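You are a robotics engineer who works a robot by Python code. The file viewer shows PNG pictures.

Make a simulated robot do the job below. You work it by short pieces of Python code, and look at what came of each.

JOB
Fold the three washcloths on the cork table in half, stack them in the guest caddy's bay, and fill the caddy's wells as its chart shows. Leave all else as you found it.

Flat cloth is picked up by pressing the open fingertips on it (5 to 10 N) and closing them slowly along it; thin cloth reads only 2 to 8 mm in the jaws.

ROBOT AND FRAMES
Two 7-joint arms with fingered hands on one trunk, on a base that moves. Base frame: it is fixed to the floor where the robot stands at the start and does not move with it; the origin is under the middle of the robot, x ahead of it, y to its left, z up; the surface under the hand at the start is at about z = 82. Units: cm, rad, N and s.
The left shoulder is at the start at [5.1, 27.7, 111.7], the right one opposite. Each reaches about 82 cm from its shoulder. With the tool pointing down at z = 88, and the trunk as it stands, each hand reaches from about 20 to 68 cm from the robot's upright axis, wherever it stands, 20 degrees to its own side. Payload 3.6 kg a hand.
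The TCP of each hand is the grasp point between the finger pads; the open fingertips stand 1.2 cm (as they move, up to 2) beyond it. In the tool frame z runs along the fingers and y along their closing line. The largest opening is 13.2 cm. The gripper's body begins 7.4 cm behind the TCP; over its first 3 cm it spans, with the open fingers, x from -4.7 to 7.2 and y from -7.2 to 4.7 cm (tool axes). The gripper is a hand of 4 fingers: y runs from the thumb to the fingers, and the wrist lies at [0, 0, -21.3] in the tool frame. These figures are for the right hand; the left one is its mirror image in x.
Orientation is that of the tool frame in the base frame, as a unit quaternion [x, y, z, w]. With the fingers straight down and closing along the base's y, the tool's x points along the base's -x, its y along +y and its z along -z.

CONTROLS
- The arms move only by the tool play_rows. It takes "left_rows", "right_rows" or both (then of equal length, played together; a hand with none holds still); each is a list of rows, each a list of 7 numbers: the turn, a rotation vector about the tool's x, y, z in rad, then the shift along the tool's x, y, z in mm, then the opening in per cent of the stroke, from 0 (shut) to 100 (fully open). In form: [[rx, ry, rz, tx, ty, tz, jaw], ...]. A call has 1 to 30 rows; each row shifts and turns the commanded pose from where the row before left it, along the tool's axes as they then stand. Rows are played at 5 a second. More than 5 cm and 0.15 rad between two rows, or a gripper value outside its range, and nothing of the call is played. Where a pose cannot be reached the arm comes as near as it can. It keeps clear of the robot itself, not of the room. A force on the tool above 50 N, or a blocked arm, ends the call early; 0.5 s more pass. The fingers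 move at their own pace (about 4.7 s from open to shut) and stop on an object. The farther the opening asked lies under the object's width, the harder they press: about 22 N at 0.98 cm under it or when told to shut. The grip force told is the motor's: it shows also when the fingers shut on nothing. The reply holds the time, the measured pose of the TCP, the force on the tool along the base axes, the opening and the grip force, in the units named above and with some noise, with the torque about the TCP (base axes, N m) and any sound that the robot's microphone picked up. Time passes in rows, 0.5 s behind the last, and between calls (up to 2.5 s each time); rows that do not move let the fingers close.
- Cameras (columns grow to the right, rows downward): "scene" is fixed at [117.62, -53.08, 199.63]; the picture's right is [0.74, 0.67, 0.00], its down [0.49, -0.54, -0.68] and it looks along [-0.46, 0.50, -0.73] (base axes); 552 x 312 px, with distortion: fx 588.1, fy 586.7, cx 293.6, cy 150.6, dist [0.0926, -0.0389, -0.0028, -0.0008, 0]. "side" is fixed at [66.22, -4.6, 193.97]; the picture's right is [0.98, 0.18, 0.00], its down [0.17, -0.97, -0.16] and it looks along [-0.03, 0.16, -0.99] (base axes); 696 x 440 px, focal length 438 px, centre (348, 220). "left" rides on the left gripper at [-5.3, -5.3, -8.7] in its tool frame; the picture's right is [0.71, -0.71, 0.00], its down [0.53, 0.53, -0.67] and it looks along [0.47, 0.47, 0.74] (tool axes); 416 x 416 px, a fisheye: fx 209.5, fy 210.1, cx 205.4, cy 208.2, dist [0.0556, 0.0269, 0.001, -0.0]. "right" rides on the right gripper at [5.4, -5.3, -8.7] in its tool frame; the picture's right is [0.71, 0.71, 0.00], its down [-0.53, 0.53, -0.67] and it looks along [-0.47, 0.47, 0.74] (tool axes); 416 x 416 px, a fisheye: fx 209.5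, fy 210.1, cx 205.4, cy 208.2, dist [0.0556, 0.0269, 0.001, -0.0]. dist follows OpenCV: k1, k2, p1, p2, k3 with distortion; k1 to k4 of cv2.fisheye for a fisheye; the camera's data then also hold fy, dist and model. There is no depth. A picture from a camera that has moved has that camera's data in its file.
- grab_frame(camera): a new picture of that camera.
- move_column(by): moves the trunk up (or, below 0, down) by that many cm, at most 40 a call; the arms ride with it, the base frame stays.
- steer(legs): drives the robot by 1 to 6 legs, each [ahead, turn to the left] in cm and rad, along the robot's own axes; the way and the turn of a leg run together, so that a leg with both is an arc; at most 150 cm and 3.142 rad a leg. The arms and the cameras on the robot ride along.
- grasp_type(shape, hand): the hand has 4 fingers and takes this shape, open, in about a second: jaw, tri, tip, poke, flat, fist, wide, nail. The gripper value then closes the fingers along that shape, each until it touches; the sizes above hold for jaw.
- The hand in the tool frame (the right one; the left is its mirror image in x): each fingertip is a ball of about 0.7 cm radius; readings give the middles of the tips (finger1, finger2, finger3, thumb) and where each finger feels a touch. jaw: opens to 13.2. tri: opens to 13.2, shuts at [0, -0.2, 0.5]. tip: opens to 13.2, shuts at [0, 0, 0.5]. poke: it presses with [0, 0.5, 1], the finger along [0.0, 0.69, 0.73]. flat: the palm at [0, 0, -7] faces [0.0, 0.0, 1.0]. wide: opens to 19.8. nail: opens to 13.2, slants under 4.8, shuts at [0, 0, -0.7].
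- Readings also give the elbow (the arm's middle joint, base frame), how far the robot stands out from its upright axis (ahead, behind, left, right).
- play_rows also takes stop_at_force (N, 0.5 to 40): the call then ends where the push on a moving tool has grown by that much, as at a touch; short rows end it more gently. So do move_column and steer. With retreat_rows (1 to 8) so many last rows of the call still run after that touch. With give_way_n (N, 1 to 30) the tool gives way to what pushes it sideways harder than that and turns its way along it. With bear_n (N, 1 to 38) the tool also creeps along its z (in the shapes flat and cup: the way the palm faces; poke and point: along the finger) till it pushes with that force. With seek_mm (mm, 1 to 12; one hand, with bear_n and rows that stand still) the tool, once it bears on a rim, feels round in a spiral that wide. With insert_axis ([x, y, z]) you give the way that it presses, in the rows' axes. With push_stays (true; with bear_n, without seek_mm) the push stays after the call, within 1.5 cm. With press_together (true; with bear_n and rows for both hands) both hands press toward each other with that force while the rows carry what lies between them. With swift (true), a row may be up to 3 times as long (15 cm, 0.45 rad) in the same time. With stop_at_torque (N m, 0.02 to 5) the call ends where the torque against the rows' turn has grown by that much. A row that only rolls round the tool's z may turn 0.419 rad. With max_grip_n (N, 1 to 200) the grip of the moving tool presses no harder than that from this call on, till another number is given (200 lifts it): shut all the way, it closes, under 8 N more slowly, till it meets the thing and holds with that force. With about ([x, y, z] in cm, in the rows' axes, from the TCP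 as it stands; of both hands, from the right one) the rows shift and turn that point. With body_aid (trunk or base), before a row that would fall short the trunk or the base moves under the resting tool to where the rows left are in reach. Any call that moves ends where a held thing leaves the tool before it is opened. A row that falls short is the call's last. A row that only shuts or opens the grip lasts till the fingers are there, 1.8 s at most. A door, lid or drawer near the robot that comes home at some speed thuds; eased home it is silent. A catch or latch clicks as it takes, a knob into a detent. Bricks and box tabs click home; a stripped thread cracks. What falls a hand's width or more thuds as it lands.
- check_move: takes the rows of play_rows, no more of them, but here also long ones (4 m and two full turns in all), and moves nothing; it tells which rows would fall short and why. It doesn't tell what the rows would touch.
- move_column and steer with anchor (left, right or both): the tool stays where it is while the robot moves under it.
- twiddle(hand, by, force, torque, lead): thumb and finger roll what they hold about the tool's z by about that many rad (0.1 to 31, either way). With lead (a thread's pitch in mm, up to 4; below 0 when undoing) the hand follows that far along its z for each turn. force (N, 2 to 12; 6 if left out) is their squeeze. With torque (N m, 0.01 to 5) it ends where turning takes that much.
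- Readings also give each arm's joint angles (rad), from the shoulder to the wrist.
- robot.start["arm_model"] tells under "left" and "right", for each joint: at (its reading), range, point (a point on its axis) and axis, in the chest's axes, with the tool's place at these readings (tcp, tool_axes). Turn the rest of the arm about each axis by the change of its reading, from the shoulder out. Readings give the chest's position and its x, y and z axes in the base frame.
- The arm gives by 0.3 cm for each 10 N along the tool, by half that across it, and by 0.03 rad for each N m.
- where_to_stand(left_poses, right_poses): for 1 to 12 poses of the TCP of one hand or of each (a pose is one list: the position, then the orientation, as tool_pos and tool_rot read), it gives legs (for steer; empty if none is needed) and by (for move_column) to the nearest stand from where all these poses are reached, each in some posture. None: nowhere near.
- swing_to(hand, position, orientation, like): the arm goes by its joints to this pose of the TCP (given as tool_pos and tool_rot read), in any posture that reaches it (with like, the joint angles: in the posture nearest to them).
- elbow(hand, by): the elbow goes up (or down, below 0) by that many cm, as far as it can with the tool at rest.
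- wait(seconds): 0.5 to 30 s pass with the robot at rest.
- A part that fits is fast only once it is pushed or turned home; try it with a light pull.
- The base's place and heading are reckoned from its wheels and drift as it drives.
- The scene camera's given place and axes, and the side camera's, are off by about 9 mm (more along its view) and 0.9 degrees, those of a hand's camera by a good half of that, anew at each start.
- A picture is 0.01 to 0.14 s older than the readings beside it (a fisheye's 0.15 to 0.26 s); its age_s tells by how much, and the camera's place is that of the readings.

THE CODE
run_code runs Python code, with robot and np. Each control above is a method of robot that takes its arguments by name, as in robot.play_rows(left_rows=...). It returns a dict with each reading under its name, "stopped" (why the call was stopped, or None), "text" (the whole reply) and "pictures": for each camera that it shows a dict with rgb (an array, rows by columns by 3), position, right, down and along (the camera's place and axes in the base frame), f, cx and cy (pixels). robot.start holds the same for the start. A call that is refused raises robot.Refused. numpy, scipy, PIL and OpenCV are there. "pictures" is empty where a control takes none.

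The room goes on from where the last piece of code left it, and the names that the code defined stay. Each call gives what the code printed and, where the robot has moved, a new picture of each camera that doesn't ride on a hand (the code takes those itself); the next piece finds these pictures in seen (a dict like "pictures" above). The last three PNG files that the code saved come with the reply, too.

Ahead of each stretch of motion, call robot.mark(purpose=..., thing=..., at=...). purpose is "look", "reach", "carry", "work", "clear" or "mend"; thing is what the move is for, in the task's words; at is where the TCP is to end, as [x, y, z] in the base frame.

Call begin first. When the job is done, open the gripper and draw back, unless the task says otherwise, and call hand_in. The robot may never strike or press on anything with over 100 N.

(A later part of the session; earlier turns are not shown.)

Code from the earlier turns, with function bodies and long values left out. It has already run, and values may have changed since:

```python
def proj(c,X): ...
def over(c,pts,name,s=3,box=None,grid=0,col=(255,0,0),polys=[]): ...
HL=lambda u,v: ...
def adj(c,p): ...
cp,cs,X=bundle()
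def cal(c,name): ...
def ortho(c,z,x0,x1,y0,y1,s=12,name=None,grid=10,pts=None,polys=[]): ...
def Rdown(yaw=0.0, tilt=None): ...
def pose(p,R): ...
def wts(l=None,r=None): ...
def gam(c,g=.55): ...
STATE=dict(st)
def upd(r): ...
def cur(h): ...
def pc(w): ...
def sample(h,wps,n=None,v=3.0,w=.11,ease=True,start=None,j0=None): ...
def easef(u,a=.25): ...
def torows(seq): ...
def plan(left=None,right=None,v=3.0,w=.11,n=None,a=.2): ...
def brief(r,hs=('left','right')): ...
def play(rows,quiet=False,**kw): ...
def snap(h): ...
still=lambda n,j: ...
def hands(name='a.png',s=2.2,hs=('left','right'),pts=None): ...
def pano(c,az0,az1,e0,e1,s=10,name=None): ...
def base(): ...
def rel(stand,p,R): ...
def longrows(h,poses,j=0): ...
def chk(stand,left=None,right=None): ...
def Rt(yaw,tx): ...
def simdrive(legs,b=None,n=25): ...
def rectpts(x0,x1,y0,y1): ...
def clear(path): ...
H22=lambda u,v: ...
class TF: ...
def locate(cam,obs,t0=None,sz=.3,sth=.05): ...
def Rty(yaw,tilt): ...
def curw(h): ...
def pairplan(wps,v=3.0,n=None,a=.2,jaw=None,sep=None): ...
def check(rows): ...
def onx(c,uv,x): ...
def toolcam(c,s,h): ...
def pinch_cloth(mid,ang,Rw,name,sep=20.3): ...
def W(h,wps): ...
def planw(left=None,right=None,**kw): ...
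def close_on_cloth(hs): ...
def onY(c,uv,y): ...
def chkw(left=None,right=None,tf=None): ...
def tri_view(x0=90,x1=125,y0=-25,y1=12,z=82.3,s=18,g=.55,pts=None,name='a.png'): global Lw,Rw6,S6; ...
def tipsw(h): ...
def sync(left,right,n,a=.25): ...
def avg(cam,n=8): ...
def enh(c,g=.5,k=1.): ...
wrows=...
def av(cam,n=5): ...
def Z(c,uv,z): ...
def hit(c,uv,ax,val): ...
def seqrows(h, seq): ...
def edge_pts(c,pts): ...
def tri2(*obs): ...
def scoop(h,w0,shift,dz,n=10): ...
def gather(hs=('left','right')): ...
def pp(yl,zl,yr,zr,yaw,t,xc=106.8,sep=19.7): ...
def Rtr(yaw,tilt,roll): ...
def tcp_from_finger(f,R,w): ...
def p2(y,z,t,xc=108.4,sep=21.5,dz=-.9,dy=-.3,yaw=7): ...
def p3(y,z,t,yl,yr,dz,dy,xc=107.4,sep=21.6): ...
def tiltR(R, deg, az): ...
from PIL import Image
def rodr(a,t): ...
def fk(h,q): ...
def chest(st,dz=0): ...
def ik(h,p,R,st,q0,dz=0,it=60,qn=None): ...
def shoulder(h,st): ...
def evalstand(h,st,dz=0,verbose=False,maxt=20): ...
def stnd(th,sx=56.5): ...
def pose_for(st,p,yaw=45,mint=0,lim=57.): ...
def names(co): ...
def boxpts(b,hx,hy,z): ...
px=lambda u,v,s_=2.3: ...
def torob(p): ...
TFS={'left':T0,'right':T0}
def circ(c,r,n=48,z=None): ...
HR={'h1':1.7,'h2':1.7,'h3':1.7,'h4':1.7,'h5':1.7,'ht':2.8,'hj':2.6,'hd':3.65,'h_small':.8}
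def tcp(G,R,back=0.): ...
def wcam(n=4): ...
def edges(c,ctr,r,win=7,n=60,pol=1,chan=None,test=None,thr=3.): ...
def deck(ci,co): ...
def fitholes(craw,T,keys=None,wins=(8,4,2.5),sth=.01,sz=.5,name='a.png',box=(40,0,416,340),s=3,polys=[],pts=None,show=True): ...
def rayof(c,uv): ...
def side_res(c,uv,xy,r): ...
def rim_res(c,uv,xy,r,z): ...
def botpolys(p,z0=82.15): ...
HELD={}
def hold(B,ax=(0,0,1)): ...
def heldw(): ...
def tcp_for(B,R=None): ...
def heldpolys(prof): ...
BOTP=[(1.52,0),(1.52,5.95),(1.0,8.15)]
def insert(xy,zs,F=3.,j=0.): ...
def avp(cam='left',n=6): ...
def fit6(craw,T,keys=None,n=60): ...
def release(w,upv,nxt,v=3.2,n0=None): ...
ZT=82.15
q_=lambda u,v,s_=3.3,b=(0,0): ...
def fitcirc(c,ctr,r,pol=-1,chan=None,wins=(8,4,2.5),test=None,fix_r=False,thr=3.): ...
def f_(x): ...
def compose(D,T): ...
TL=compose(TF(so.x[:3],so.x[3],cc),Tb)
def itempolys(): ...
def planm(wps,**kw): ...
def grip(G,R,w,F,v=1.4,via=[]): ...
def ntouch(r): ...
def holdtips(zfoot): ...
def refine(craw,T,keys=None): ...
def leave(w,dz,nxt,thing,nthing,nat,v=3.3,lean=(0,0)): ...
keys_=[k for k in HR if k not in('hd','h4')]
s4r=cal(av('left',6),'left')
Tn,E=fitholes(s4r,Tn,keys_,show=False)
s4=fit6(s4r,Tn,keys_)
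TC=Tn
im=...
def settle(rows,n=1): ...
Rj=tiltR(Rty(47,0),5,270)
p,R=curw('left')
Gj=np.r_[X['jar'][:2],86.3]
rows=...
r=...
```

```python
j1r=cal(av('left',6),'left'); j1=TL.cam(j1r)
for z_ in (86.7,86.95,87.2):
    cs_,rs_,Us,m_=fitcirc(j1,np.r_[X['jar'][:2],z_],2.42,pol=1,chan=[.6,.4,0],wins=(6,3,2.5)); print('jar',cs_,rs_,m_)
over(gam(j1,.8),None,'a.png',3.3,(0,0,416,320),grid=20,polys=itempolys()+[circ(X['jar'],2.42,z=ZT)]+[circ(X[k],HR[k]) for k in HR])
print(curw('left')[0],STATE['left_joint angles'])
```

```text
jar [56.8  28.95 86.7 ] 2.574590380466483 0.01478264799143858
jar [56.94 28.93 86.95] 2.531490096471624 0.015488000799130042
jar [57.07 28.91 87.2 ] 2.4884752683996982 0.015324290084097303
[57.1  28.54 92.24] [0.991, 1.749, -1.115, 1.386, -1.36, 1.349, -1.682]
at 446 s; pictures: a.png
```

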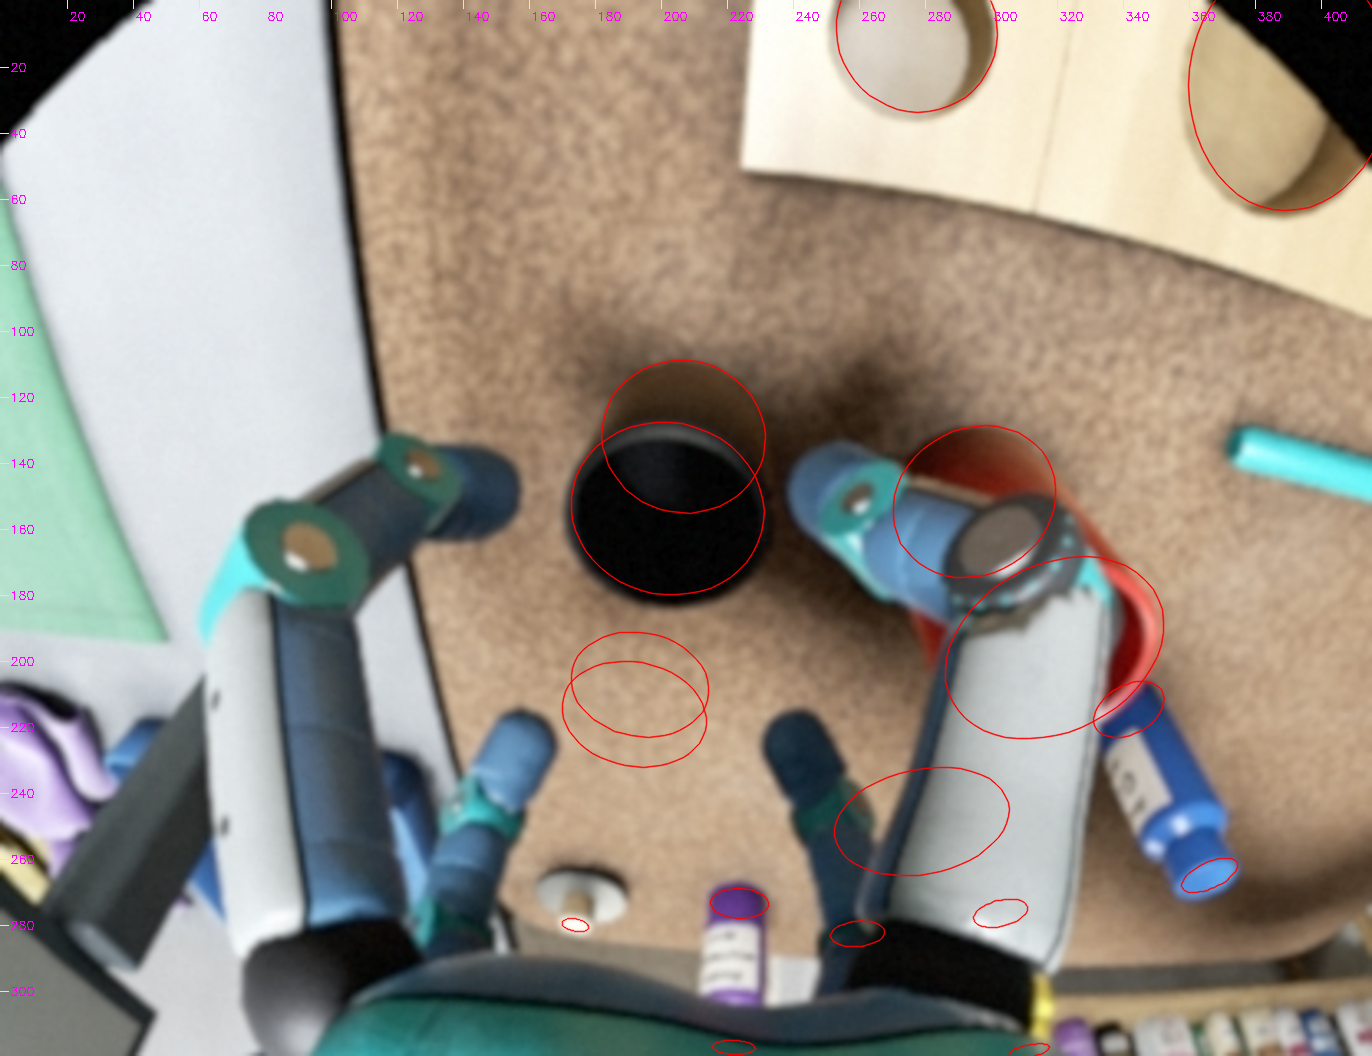

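```python
G=np.array([57.17,28.92,86.35])
r=grip(G,Rj,6.4,8)
if not r['stopped'] and ntouch(r)==4 and 4.0<r['left_gripper_width']<5.1:
    j2r=cal(av('left',4),'left')
    holdtips(82.5)
    rows=settle(planm([(TL,tcp_for([57.2,28.9,85.3],Rj),Rj,0),(TL,tcp_for([60.3,27.3,87.6],Rj),Rj,0),(TC,tcp_for([73,17.3,87.4],Rj),Rj,0),(TC,tcp_for([X['hj'][0]+.15,X['hj'][1],85.6],Rj),Rj,0)],v=2.5))
    print(len(rows['left_rows']))
    if check(rows):
        robot.mark(purpose='carry',thing='black jar to its well',at=[float(x) for x in TC.o(tcp_for([*X['hj'][:2],82.7]))])
        r=play(rows); TFS['left']=TC
```

```text
t 448.8 stopped None w 4.34 gf 8.1 F [0.1, 0.0, 0.2] touch [[-2.31, 0.07, 0.43], [-0.03, 2.47, 0.52], [2.53, -0.02, 0.62], [0.05, -2.34, 0.43]] tips [[-2.83, -0.05, 0.66], [-0.05, 2.9, 0.49], [2.89, 0.04, 0.54], [-0.02, -2.75, 0.49]]
held at [57.19 28.93 86.31] [ 0.24 -0.19  4.34]
15
['every row is in reach']
t 452.0 stopped: None
  left pos [75.44, 16.79, 89.97] rot [-0.403, 0.914, 0.039, 0.017] F [-0.1, 0.4, 0.2] w 4.38 gf 7.9 elb [47.81, 6.71, 115.01]
  + left_touch [[-2.26, 0.04, 0.49], [-0.05, 2.5, 0.5], [2.48, -0.04, 0.61], [0.06, -2.25, 0.49]]
  + left joints allow a turn about the tool's z of [2.094, -3.84]
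at 452 s; pictures: scene, side
```

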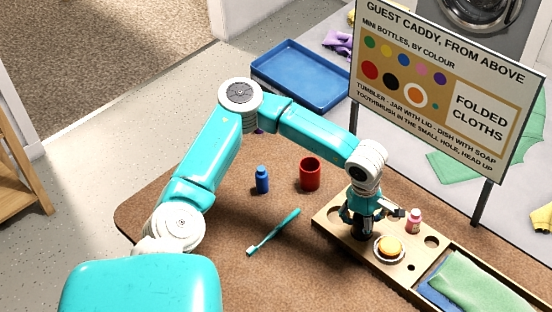

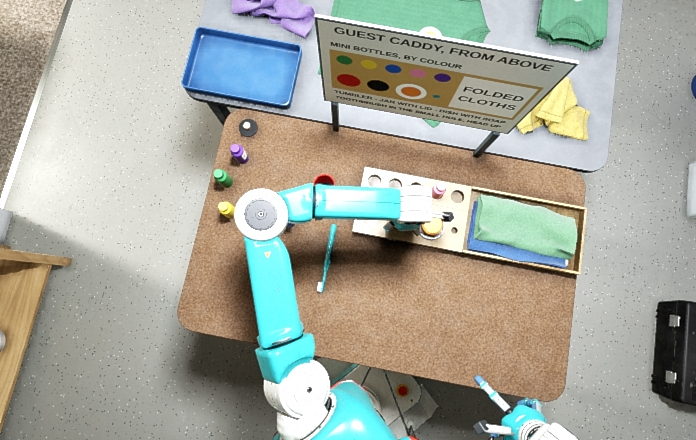

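```python
j3r=cal(av('left',6),'left')
keys_=[k for k in HR if k not in('hd','h4')]
TC_old=TC
Tn=refine(j3r,TC,keys_); j3=fit6(j3r,Tn,keys_)
print(heldw(),X['hj'],tipsw('left').mean(0))
JARP=[(2.42,0),(2.42,4.85)]
im=np.hstack([over(gam(j3,.7),None,None,3,(60,20,370,320),grid=20,polys=[circ(X[k],HR[k]) for k in HR]),over(gam(Tn.cam(j3r),.6),None,None,6,(120,100,280,250),polys=heldpolys(JARP))]); Image.fromarray(im).save('a.png')
```

```text
fit d [-0.08  0.    0.17 -0.    0.43] mad 0.16 [('h1', 29), ('h2', 12), ('h3', 60), ('ht', 22), ('hj', 21)]
[ 0.02 -0.   -0.02] [0.02 0.06 0.  ] 0.44 mad 0.15 ['h1', 'h2', 'h3', 'ht', 'hj']
foot [76.27 15.31 85.75] -> [76.27 15.31 85.74]
[ 0.02 -0.01 -0.01] [0.03 0.06 0.  ] 0.44 mad 0.16 ['h1', 'h2', 'h3', 'ht', 'hj']
(array([76.27, 15.31, 85.74]), array([-0.,  0.,  1.])) [76.15 15.24 84.49] [76.27 15.32 89.55]
at 452 s; pictures: a.png
```

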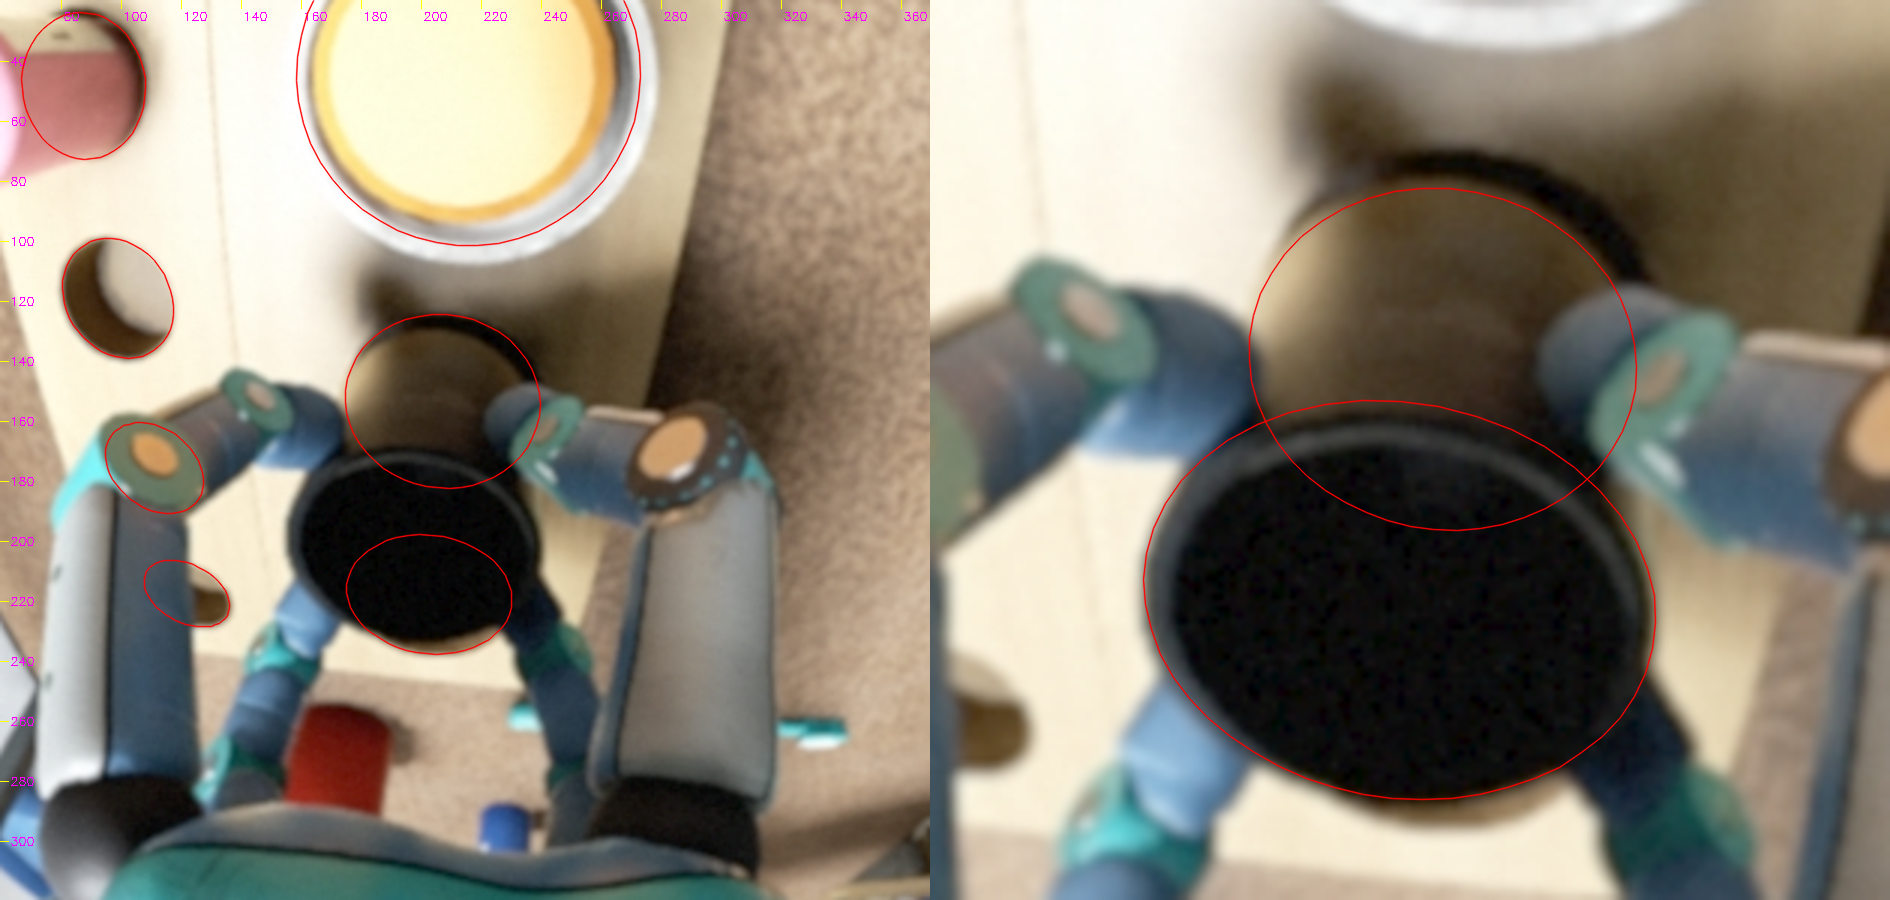

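```python
r=insert(X['hj'][:2]+[.09,0],[85.4,85.1,84.85,84.55,84.2,83.8,83.45,83.2,83.0,82.85,82.7,82.55,82.4],F=3.5)
```

```text
t 454.6 stopped stopped in row 10 (left hand): the force on the tool changed by as much as was asked; the commanded pose now lies on the row's line, as far along as the tool got F [0.0, 0.2, 2.1] w 4.41 foot [76.25 15.26 83.32] [('left_touch', [[-2.23, 0.02, 0.46], [-0.05, 2.55, 0.52], [2.57, 0.04, 0.5], [-0.05, -2.32, 0.47]]), ('stopped in row 10 (left hand)', "the force on the tool changed by as much as was asked; the commanded pose now lies on the row's line, as far along as the tool got")]
at 455 s; pictures: scene, side
```

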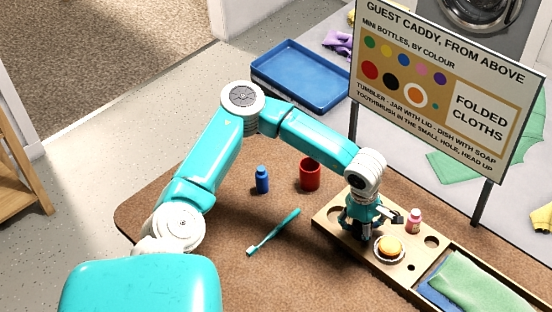

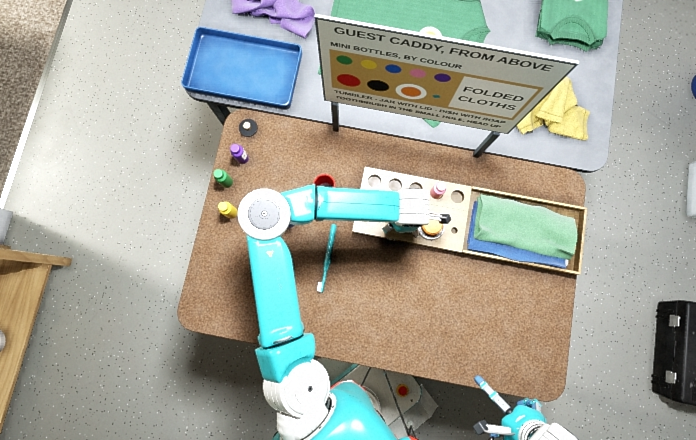

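```python
TC=TFS['left']
def leave(w,dz,nxt,thing,nthing,nat,v=3.3,lean=(0,0)):
    p,R=curw('left'); T=TFS['left']; u=np.array([lean[0],lean[1],dz])
    robot.mark(purpose='clear',thing=thing,at=[float(x) for x in T.o(p+u)])
    r=play({'left_rows':still(1,pc(w))},quiet=True); print('opened',r['left_gripper_width'],r['stopped'],r['left_contact_force'],r.get('left_touch'),[(k,r[k]) for k in r if 'sound' in k or 'heard' in k])
    p,R=curw('left')
    rows=settle(planm([(T,p+u*.55,R,pc(w)),(T,p+u,R,pc(w))]+nxt,v=v)); print(len(rows['left_rows']),'rows')
    if check(rows):
        if nthing: robot.mark(purpose='reach',thing=nthing,at=[float(x) for x in nat])
        return play(rows)
Rb=Rty(33,0)
r=leave(6.0,3.8,[(TC,(70,16.8,93.3),Rty(45,0),pc(5.5)),(TL,(40,23.6,93.4),Rb,pc(5.2)),(TL,np.r_[X['purple'][:2],92.8],Rb,pc(5.2))],'black jar','purple bottle',TL.o(np.r_[X['purple'][:2],88]))
TFS['left']=TL
```

```text
opened 5.88 None [-0.1, 0.3, 0.3] None []
20 rows
['every row is in reach']
t 459.9 stopped: None
  left pos [31.69, 25.79, 93.02] rot [-0.289, 0.957, 0.002, 0.0] F [0.0, 0.1, 0.3] w 5.14 gf 0.0 elb [37.7, -2.0, 120.6]
  + left joints allow a turn about the tool's z of [0.175, -5.585]
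at 460 s; pictures: scene, side
```

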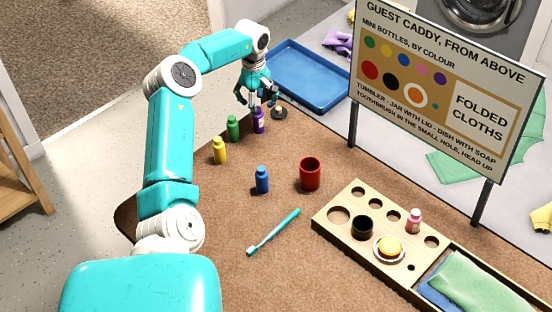

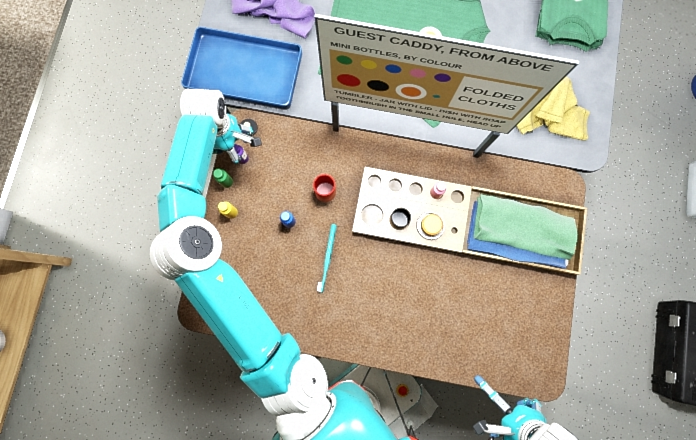

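```python
p1r=cal(av('left',6),'left'); p1=TL.cam(p1r)
def itempolys(keys=('blue','yellow','green','purple')):
    out=[]
    for k in keys: out+=[circ(X[k],1.02,z=90.3),circ(X[k],1.55,z=ZT+.1),circ(X[k],1.55,z=88.1)]
    return out+[circ(X['knob'],.7),circ(X['knob'],2.45,z=83.)]
over(gam(p1,.8),None,'a.png',4.4,(40,80,360,280),grid=20,polys=itempolys())
print(curw('left')[0],STATE['left_joint angles'])
```

```text
[32.37 24.97 92.88] [0.791, 1.988, -1.428, 1.002, -0.866, 1.286, -2.691]
at 460 s; pictures: a.png
```

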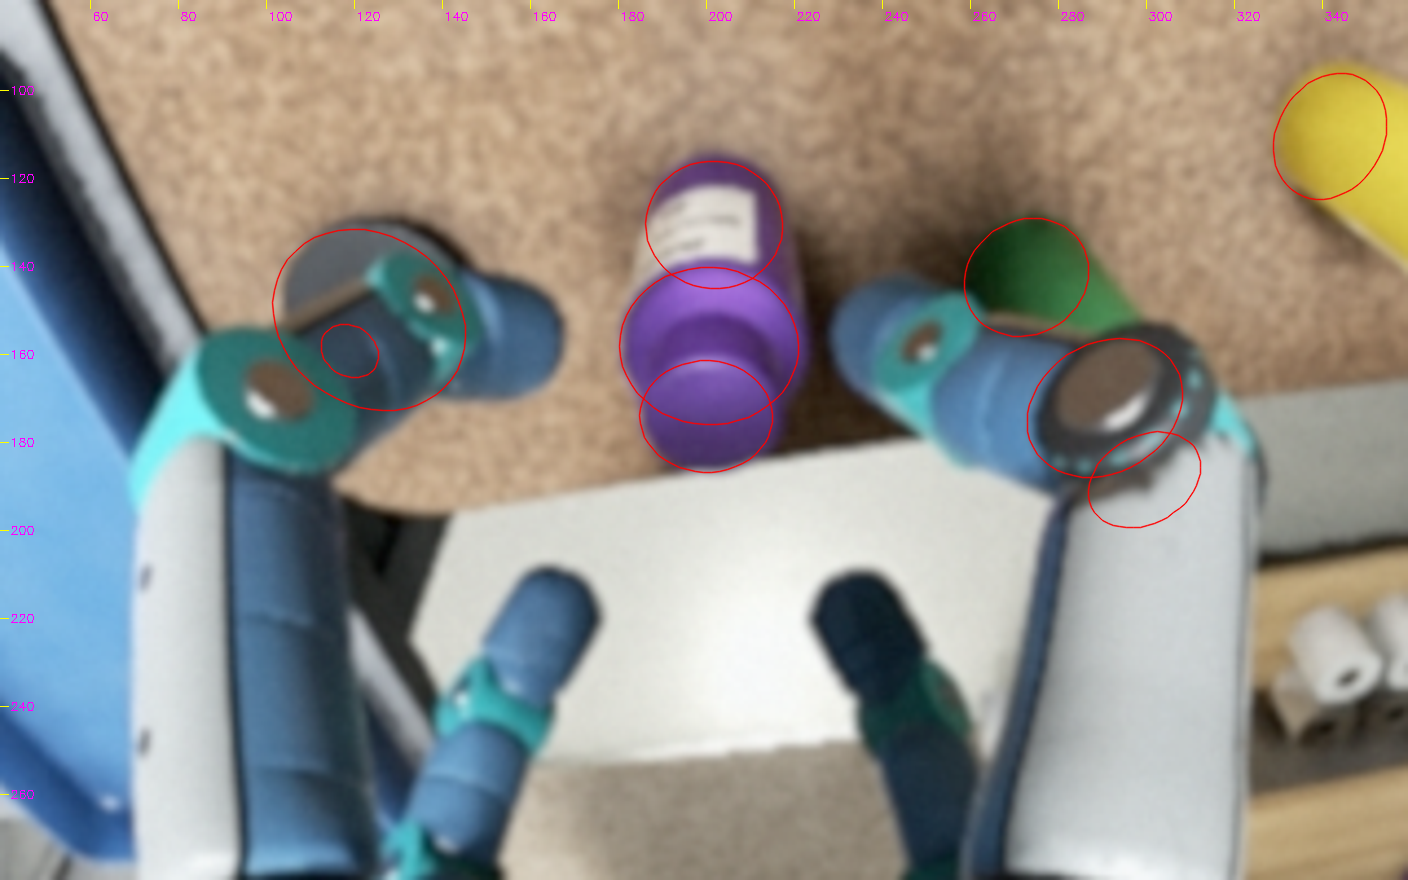

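```python
G=np.array([32.46,24.92,87.5])
r=grip(G,Rb,4.8,7,v=1.3)
if not r['stopped'] and ntouch(r)==4 and 2.3<r['left_gripper_width']<3.1:
    p2r=cal(av('left',4),'left'); p2=TL.cam(p2r)
    holdtips(82.4); HELD['ax']=np.array([0,0,-1.]); Rn=Rty(44,0)
    over(gam(p2,.7),None,'b.png',4.4,(40,80,360,280),grid=20,polys=heldpolys(BOTP)+[circ(X['knob'],.7),circ(X['knob'],2.45,z=83.)])
    rows=settle(planm([(TL,tcp_for([32.8,24.9,85.5],Rb),Rb,0),(TL,tcp_for([40,25,90.5],Rb),Rb,0),(TC,tcp_for([62,24.6,92.3],Rn),Rn,0),(TC,tcp_for([85.5,23.9,92.3],Rn),Rn,0),(TC,tcp_for([89.8,23.9,90.3],Rn),Rn,0),(TC,tcp_for([X['h5'][0]+.1,X['h5'][1],85.7],Rn),Rn,0)],v=3.3))
    HELD['R']=Rn
    print(len(rows['left_rows']))
    if check(rows):
        robot.mark(purpose='carry',thing='purple bottle to the fifth well',at=[float(x) for x in TC.o(tcp_for([*X['h5'][:2],83]))])
        r=play(rows); TFS['left']=TC
```

```text
t 462.8 stopped None w 2.8 gf 6.7 F [-0.2, 0.0, 0.2] touch [[-1.58, 0.03, 0.5], [0.08, 1.62, 0.52], [1.57, 0.03, 0.45], [-0.13, -1.58, 0.51]] tips [[-1.99, -0.03, 0.44], [0.02, 1.96, 0.51], [2.03, 0.04, 0.54], [-0.02, -2.06, 0.42]]
held at [32.41 24.9  87.47] [ 0.01 -0.05  5.54]
27
['every row is in reach']
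t 468.7 stopped: None
  left pos [89.05, 25.69, 91.36] rot [-0.378, 0.926, -0.002, 0.002] F [-0.1, 0.0, -0.5] w 2.76 gf 7.3 elb [65.3, 8.9, 112.11]
  + left_touch [[-1.62, 0.11, 0.41], [0.11, 1.59, 0.57], [1.62, -0.12, 0.5], [-0.14, -1.64, 0.53]]
  + left joints allow a turn about the tool's z of [1.571, -4.189]
at 469 s; pictures: scene, side, b.png
```

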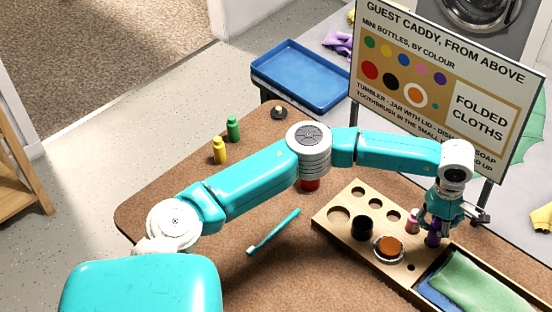

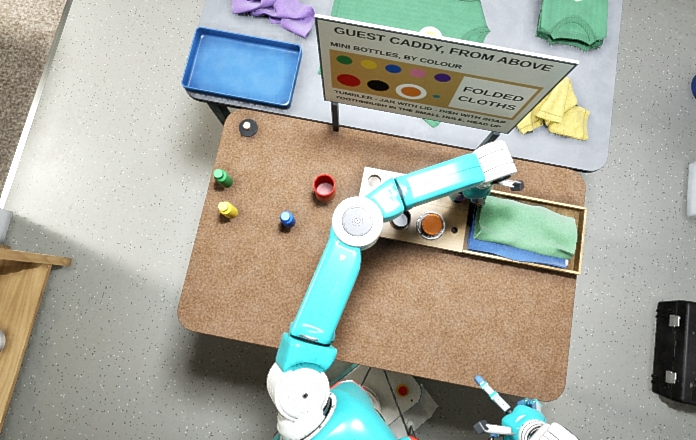

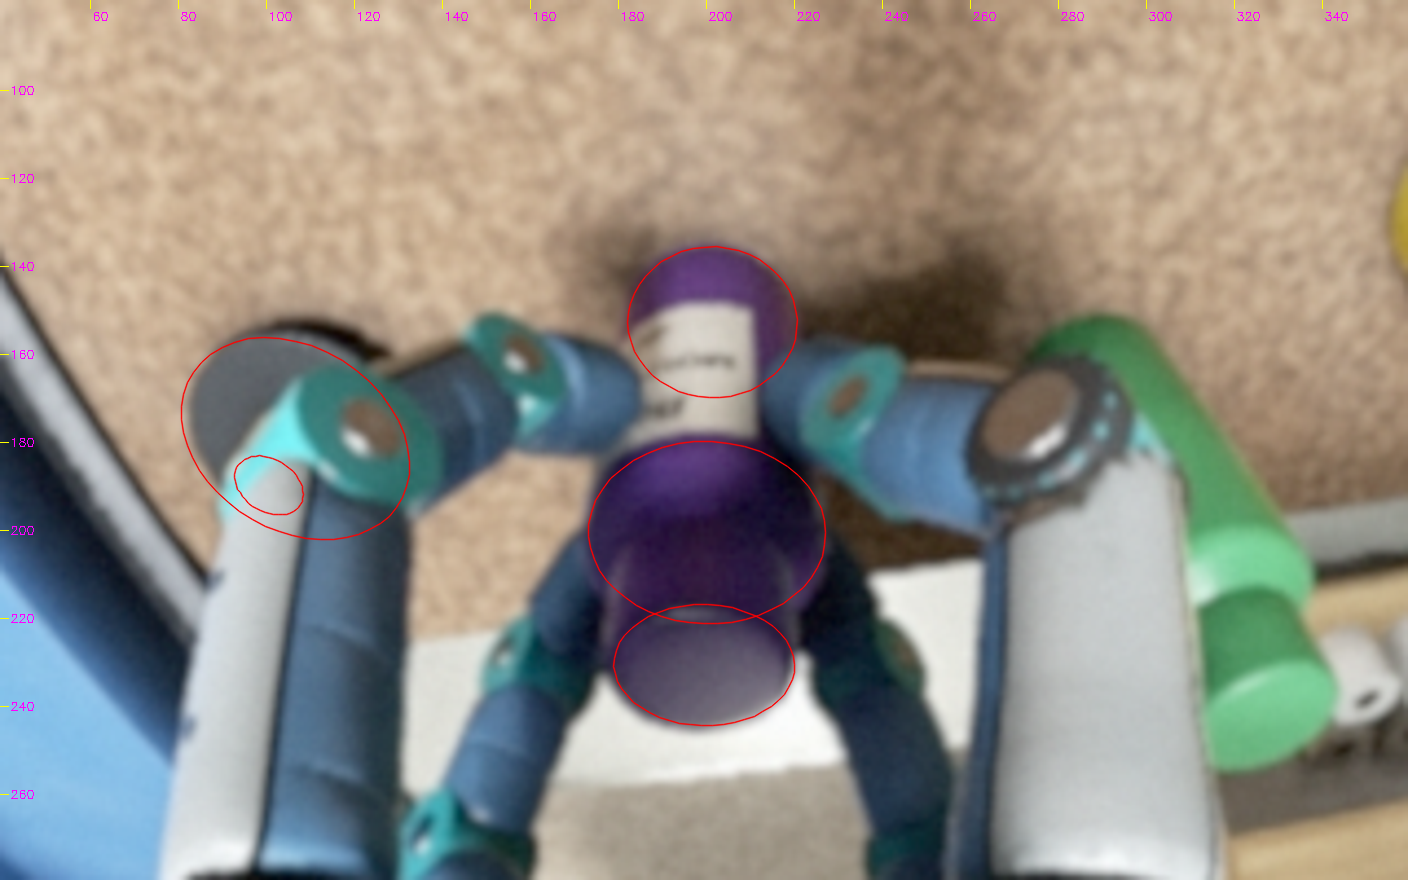

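```python
p3r=cal(av('left',6),'left')
keys_=['h1','h2','h3','h5','ht','h_small']
Tn,E=fitholes(p3r,TC,keys_,show=False,sz=.15); TFS['left']=Tn; p3=Tn.cam(p3r)
print(heldw(),X['h5'],tipsw('left').mean(0))
im=np.hstack([over(gam(p3,.7),None,None,3,(60,20,416,320),grid=20,polys=[circ(X[k],HR[k]) for k in HR]),over(gam(p3,.6),None,None,6,(140,100,270,250),polys=heldpolys(BOTP)+[circ(X['h5'],1.72)])]); Image.fromarray(im).save('a.png')
```

```text
fit d [ 0.17  0.1  -0.07  0.01 -0.14] mad 0.24 [('h1', 48), ('h2', 39), ('h5', 23), ('h_small', 60)]
(array([90.21, 24.08, 85.87]), array([-0.01,  0.  ,  1.  ])) [89.89 23.88 84.49] [90.15 24.11 90.91]
at 469 s; pictures: a.png
```

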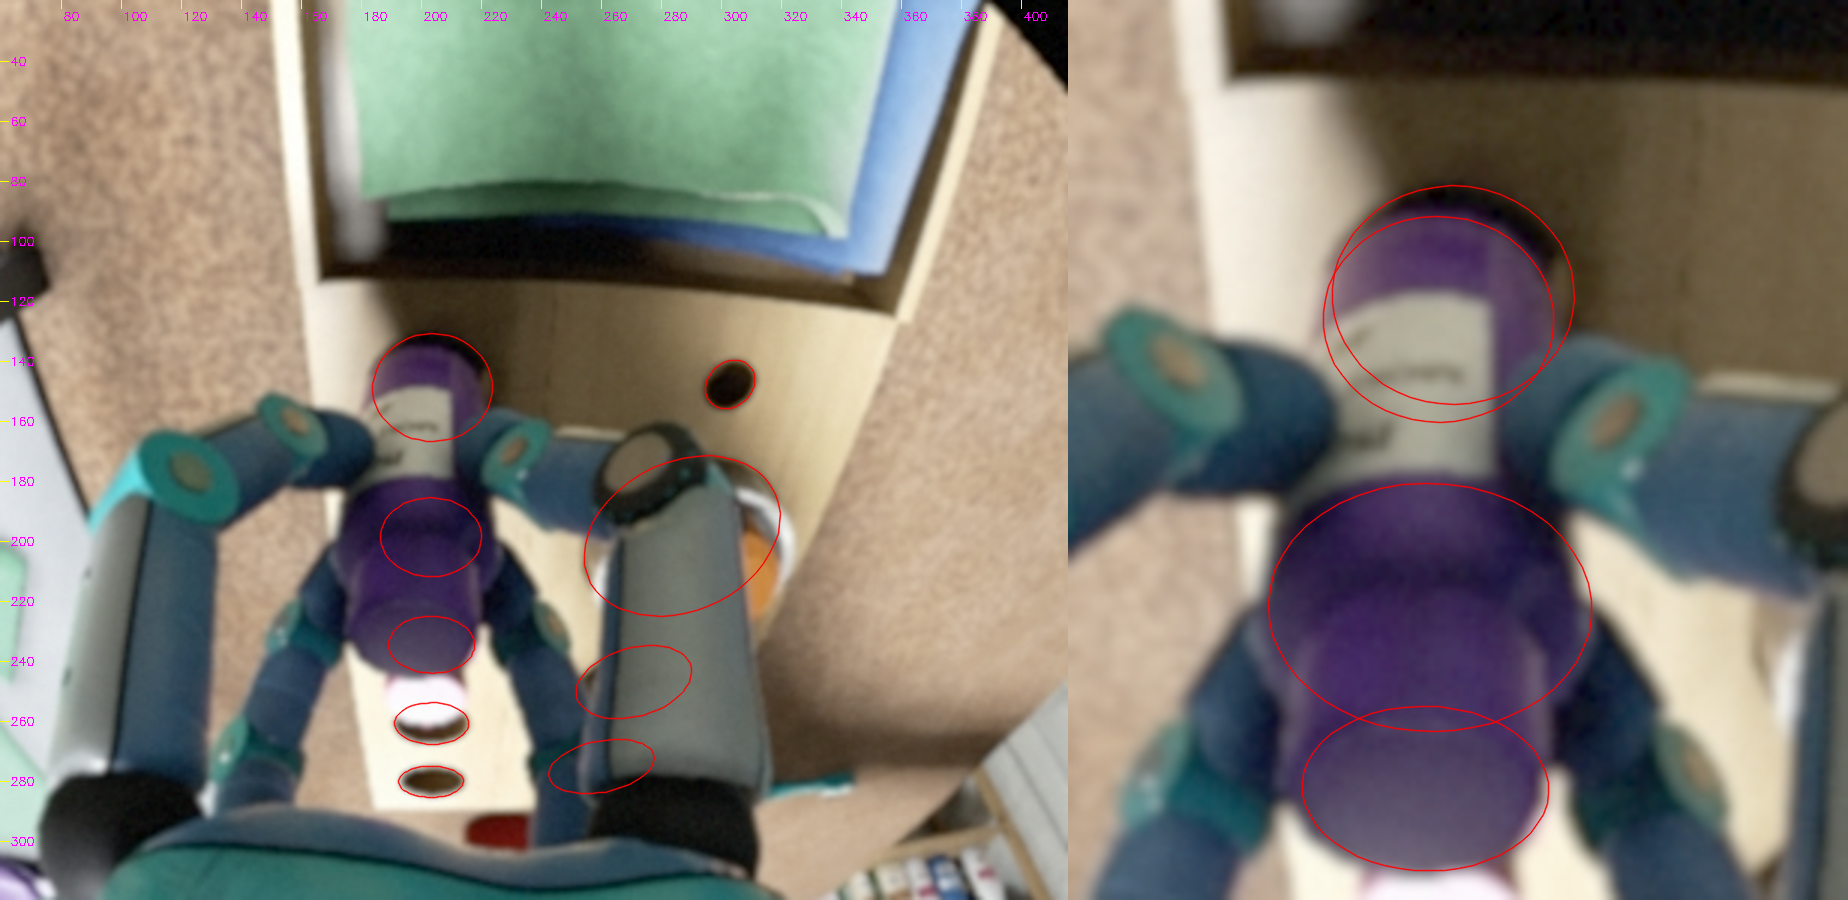

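```python
r=insert([89.97,23.92],[85.55,85.25,85.0,84.7,84.35,83.95,83.6,83.35,83.15,83.0,82.85,82.7,82.55],F=3.5)
```

```text
t 471.9 stopped stopped in row 13 (left hand): the force on the tool changed by as much as was asked; the commanded pose now lies on the row's line, as far along as the tool got F [0.0, 0.1, 0.3] w 2.76 foot [89.96 23.89 82.97] [('left_touch', [[-1.6, 0.01, 0.51], [0.1, 1.64, 0.51], [1.63, -0.01, 0.47], [-0.1, -1.63, 0.44]]), ('stopped in row 13 (left hand)', "the force on the tool changed by as much as was asked; the commanded pose now lies on the row's line, as far along as the tool got")]
at 472 s; pictures: scene, side
```

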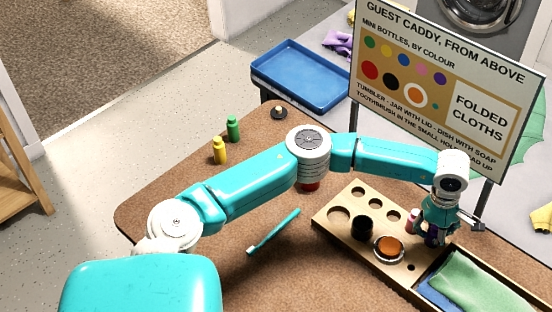

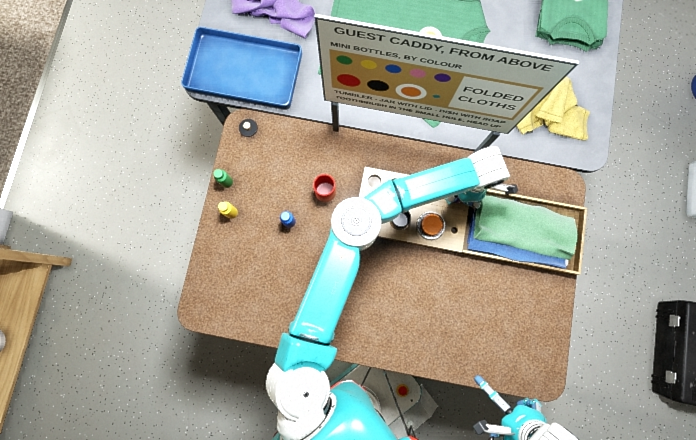

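```python
TC5=TFS['left']
def zoomat(c,p,hw=22,s_=12,polys=[],g=.8):
    u,v=proj(c,p)[0].round().astype(int); return over(gam(c,g),None,None,s_,(u-hw,v-hw,u+hw,v+hw),polys=polys,grid=10)
K=X['knob']; C22=cal(av('scene',8),'scene'); S22=cal(av('side',8),'side')
pl=[circ(K,.7,z=84.3),circ(K,2.45,z=83.)]
row1=np.hstack([zoomat(c_,K-[0,0,1]) for c_ in(j1,C22,S22)]); row2=np.hstack([zoomat(c_,K-[0,0,1],polys=pl) for c_ in(j1,C22,S22)])
Image.fromarray(np.vstack([row1,row2])).save('a.png')
sh=TL.w(shoulder('left',base())); print(sh,np.linalg.norm(sh[:2]-K[:2]))
azl=np.degrees(np.arctan2(*(sh[:2]-K[:2])[::-1])); print(azl)
for t_ in (8,10,12,14,16):
    R_=tiltR(Rty(71,0),t_,azl); G=np.r_[K[:2],84.3]
    q,err,pts=ik('left',TL.o(tcp(G,R_)),TL.oR(R_),base(),[0.791, 1.988, -1.428, 1.002, -0.866, 1.286, -2.0],it=200); print(t_,round(err,2),q.round(2),end='')
    chkw(left=[((89.9,23.9,95),Rn),((55,27,95),R_),(tcp(G,R_,6),R_),(tcp(G,R_),R_)],tf={'left':TL})
```

```text
[ 60.18 -23.17 111.61] 63.25269295509367
-63.7116970845555
8 0.02 [ 0.8   1.47 -1.43  0.25 -0.88  1.27 -2.25]   ['every row is in reach']
10 0.02 [ 0.77  1.6  -1.44  0.51 -0.89  1.14 -2.14]   ['every row is in reach']
12 0.0 [ 0.76  1.65 -1.45  0.64 -0.9   1.06 -2.08]   ['every row is in reach']
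14 0.0 [ 0.75  1.7  -1.46  0.74 -0.92  0.99 -2.03]   ['every row is in reach']
16 0.02 [ 0.75  1.74 -1.47  0.82 -0.95  0.92 -1.98]   ['every row is in reach']
at 472 s; pictures: scene, side, a.png
```

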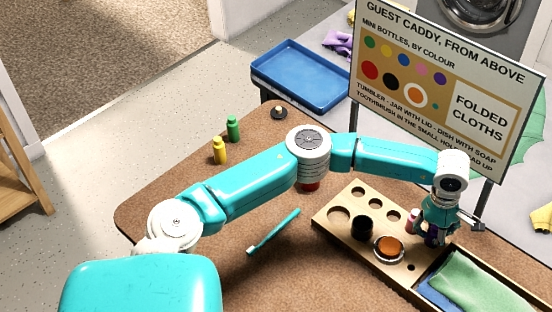

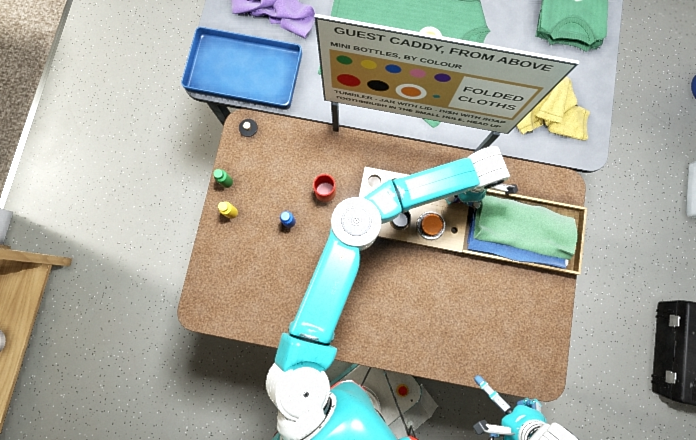

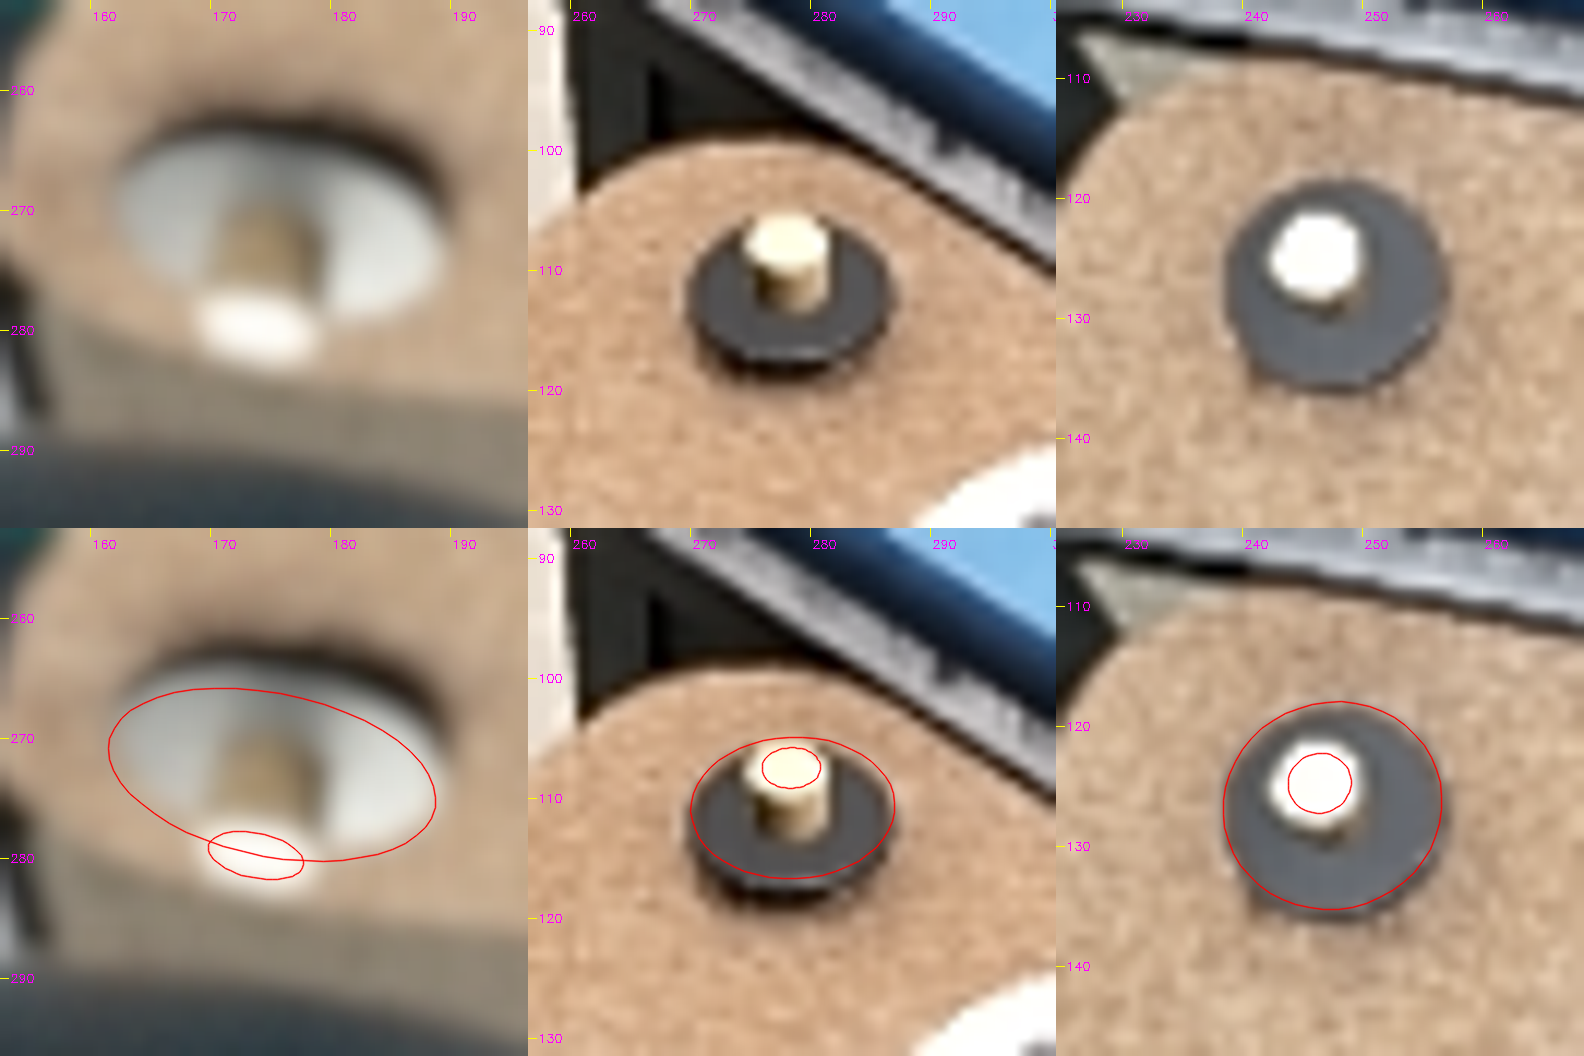

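```python
Rl=tiltR(Rty(71,0),11,azl); Gl=np.r_[K[:2],84.15]
r=leave(4.4,5.0,[(TC,(80,23.5,95),Rty(47,0),pc(4.2)),(TL,(45,29,93),Rl,pc(3.8)),(TL,tcp(Gl,Rl,3.8),Rl,pc(3.8))],'purple bottle','jar lid',TL.o(tcp(Gl,Rl)),v=3.5)
TFS['left']=TL
```

```text
opened 4.38 None [0.0, 0.1, 0.2] None []
24 rows
['every row is in reach']
t 478.1 stopped: None
  left pos [31.76, 33.72, 88.62] rot [-0.579, 0.809, 0.097, 0.012] F [0.1, -0.1, 0.4] w 3.71 gf 0.1 elb [40.39, 2.29, 114.89]
  + left joints allow a turn about the tool's z of [0.873, -5.061]
at 478 s; pictures: scene, side
```

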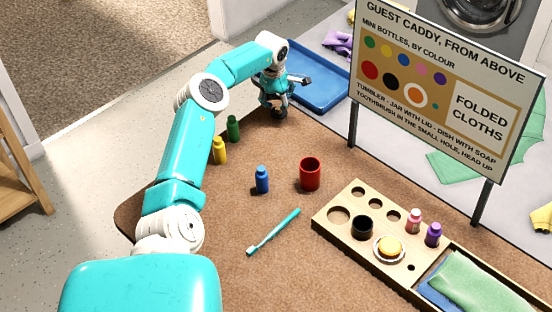

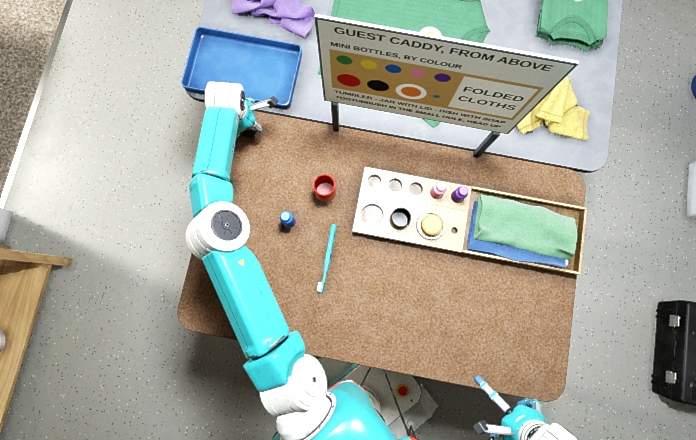

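```python
l1r=cal(av('left',6),'left'); l1=TL.cam(l1r)
for z_ in (82.5,82.75,83.0):
    cs_,rs_,Us,m_=fitcirc(l1,np.r_[K[:2],z_],2.42,pol=1,chan=[1,0,0],wins=(6,3,2.5)); print('disc',cs_,rs_,m_)
im=np.hstack([over(gam(l1,.7),tipsw('left'),None,7,(140,110,270,240),grid=10),over(gam(l1,.7),None,None,7,(140,110,270,240),polys=[circ(K,.9,z=84.3),circ(K,.9,z=82.7),circ(K,2.42,z=82.7),circ(K,2.42,z=82.4)])]); Image.fromarray(im).save('a.png')
print(curw('left')[0],STATE['left_joint angles'],tipsw('left'))
```

```text
disc [31.8  33.45 82.5 ] 2.643017897634214 0.02718364495551362
disc [31.94 33.46 82.75] 2.599374171389819 0.026710926979045535
disc [32.08 33.48 83.  ] 2.5558406147412076 0.02632024245329667
[32.5  32.89 88.48] [0.731, 1.74, -1.295, 0.719, -1.019, 1.148, -2.032] [[33.32 35.34 88.29]
 [30.13 33.85 88.35]
 [31.56 30.58 87.7 ]
 [34.89 32.19 87.65]]
at 478 s; pictures: a.png
```

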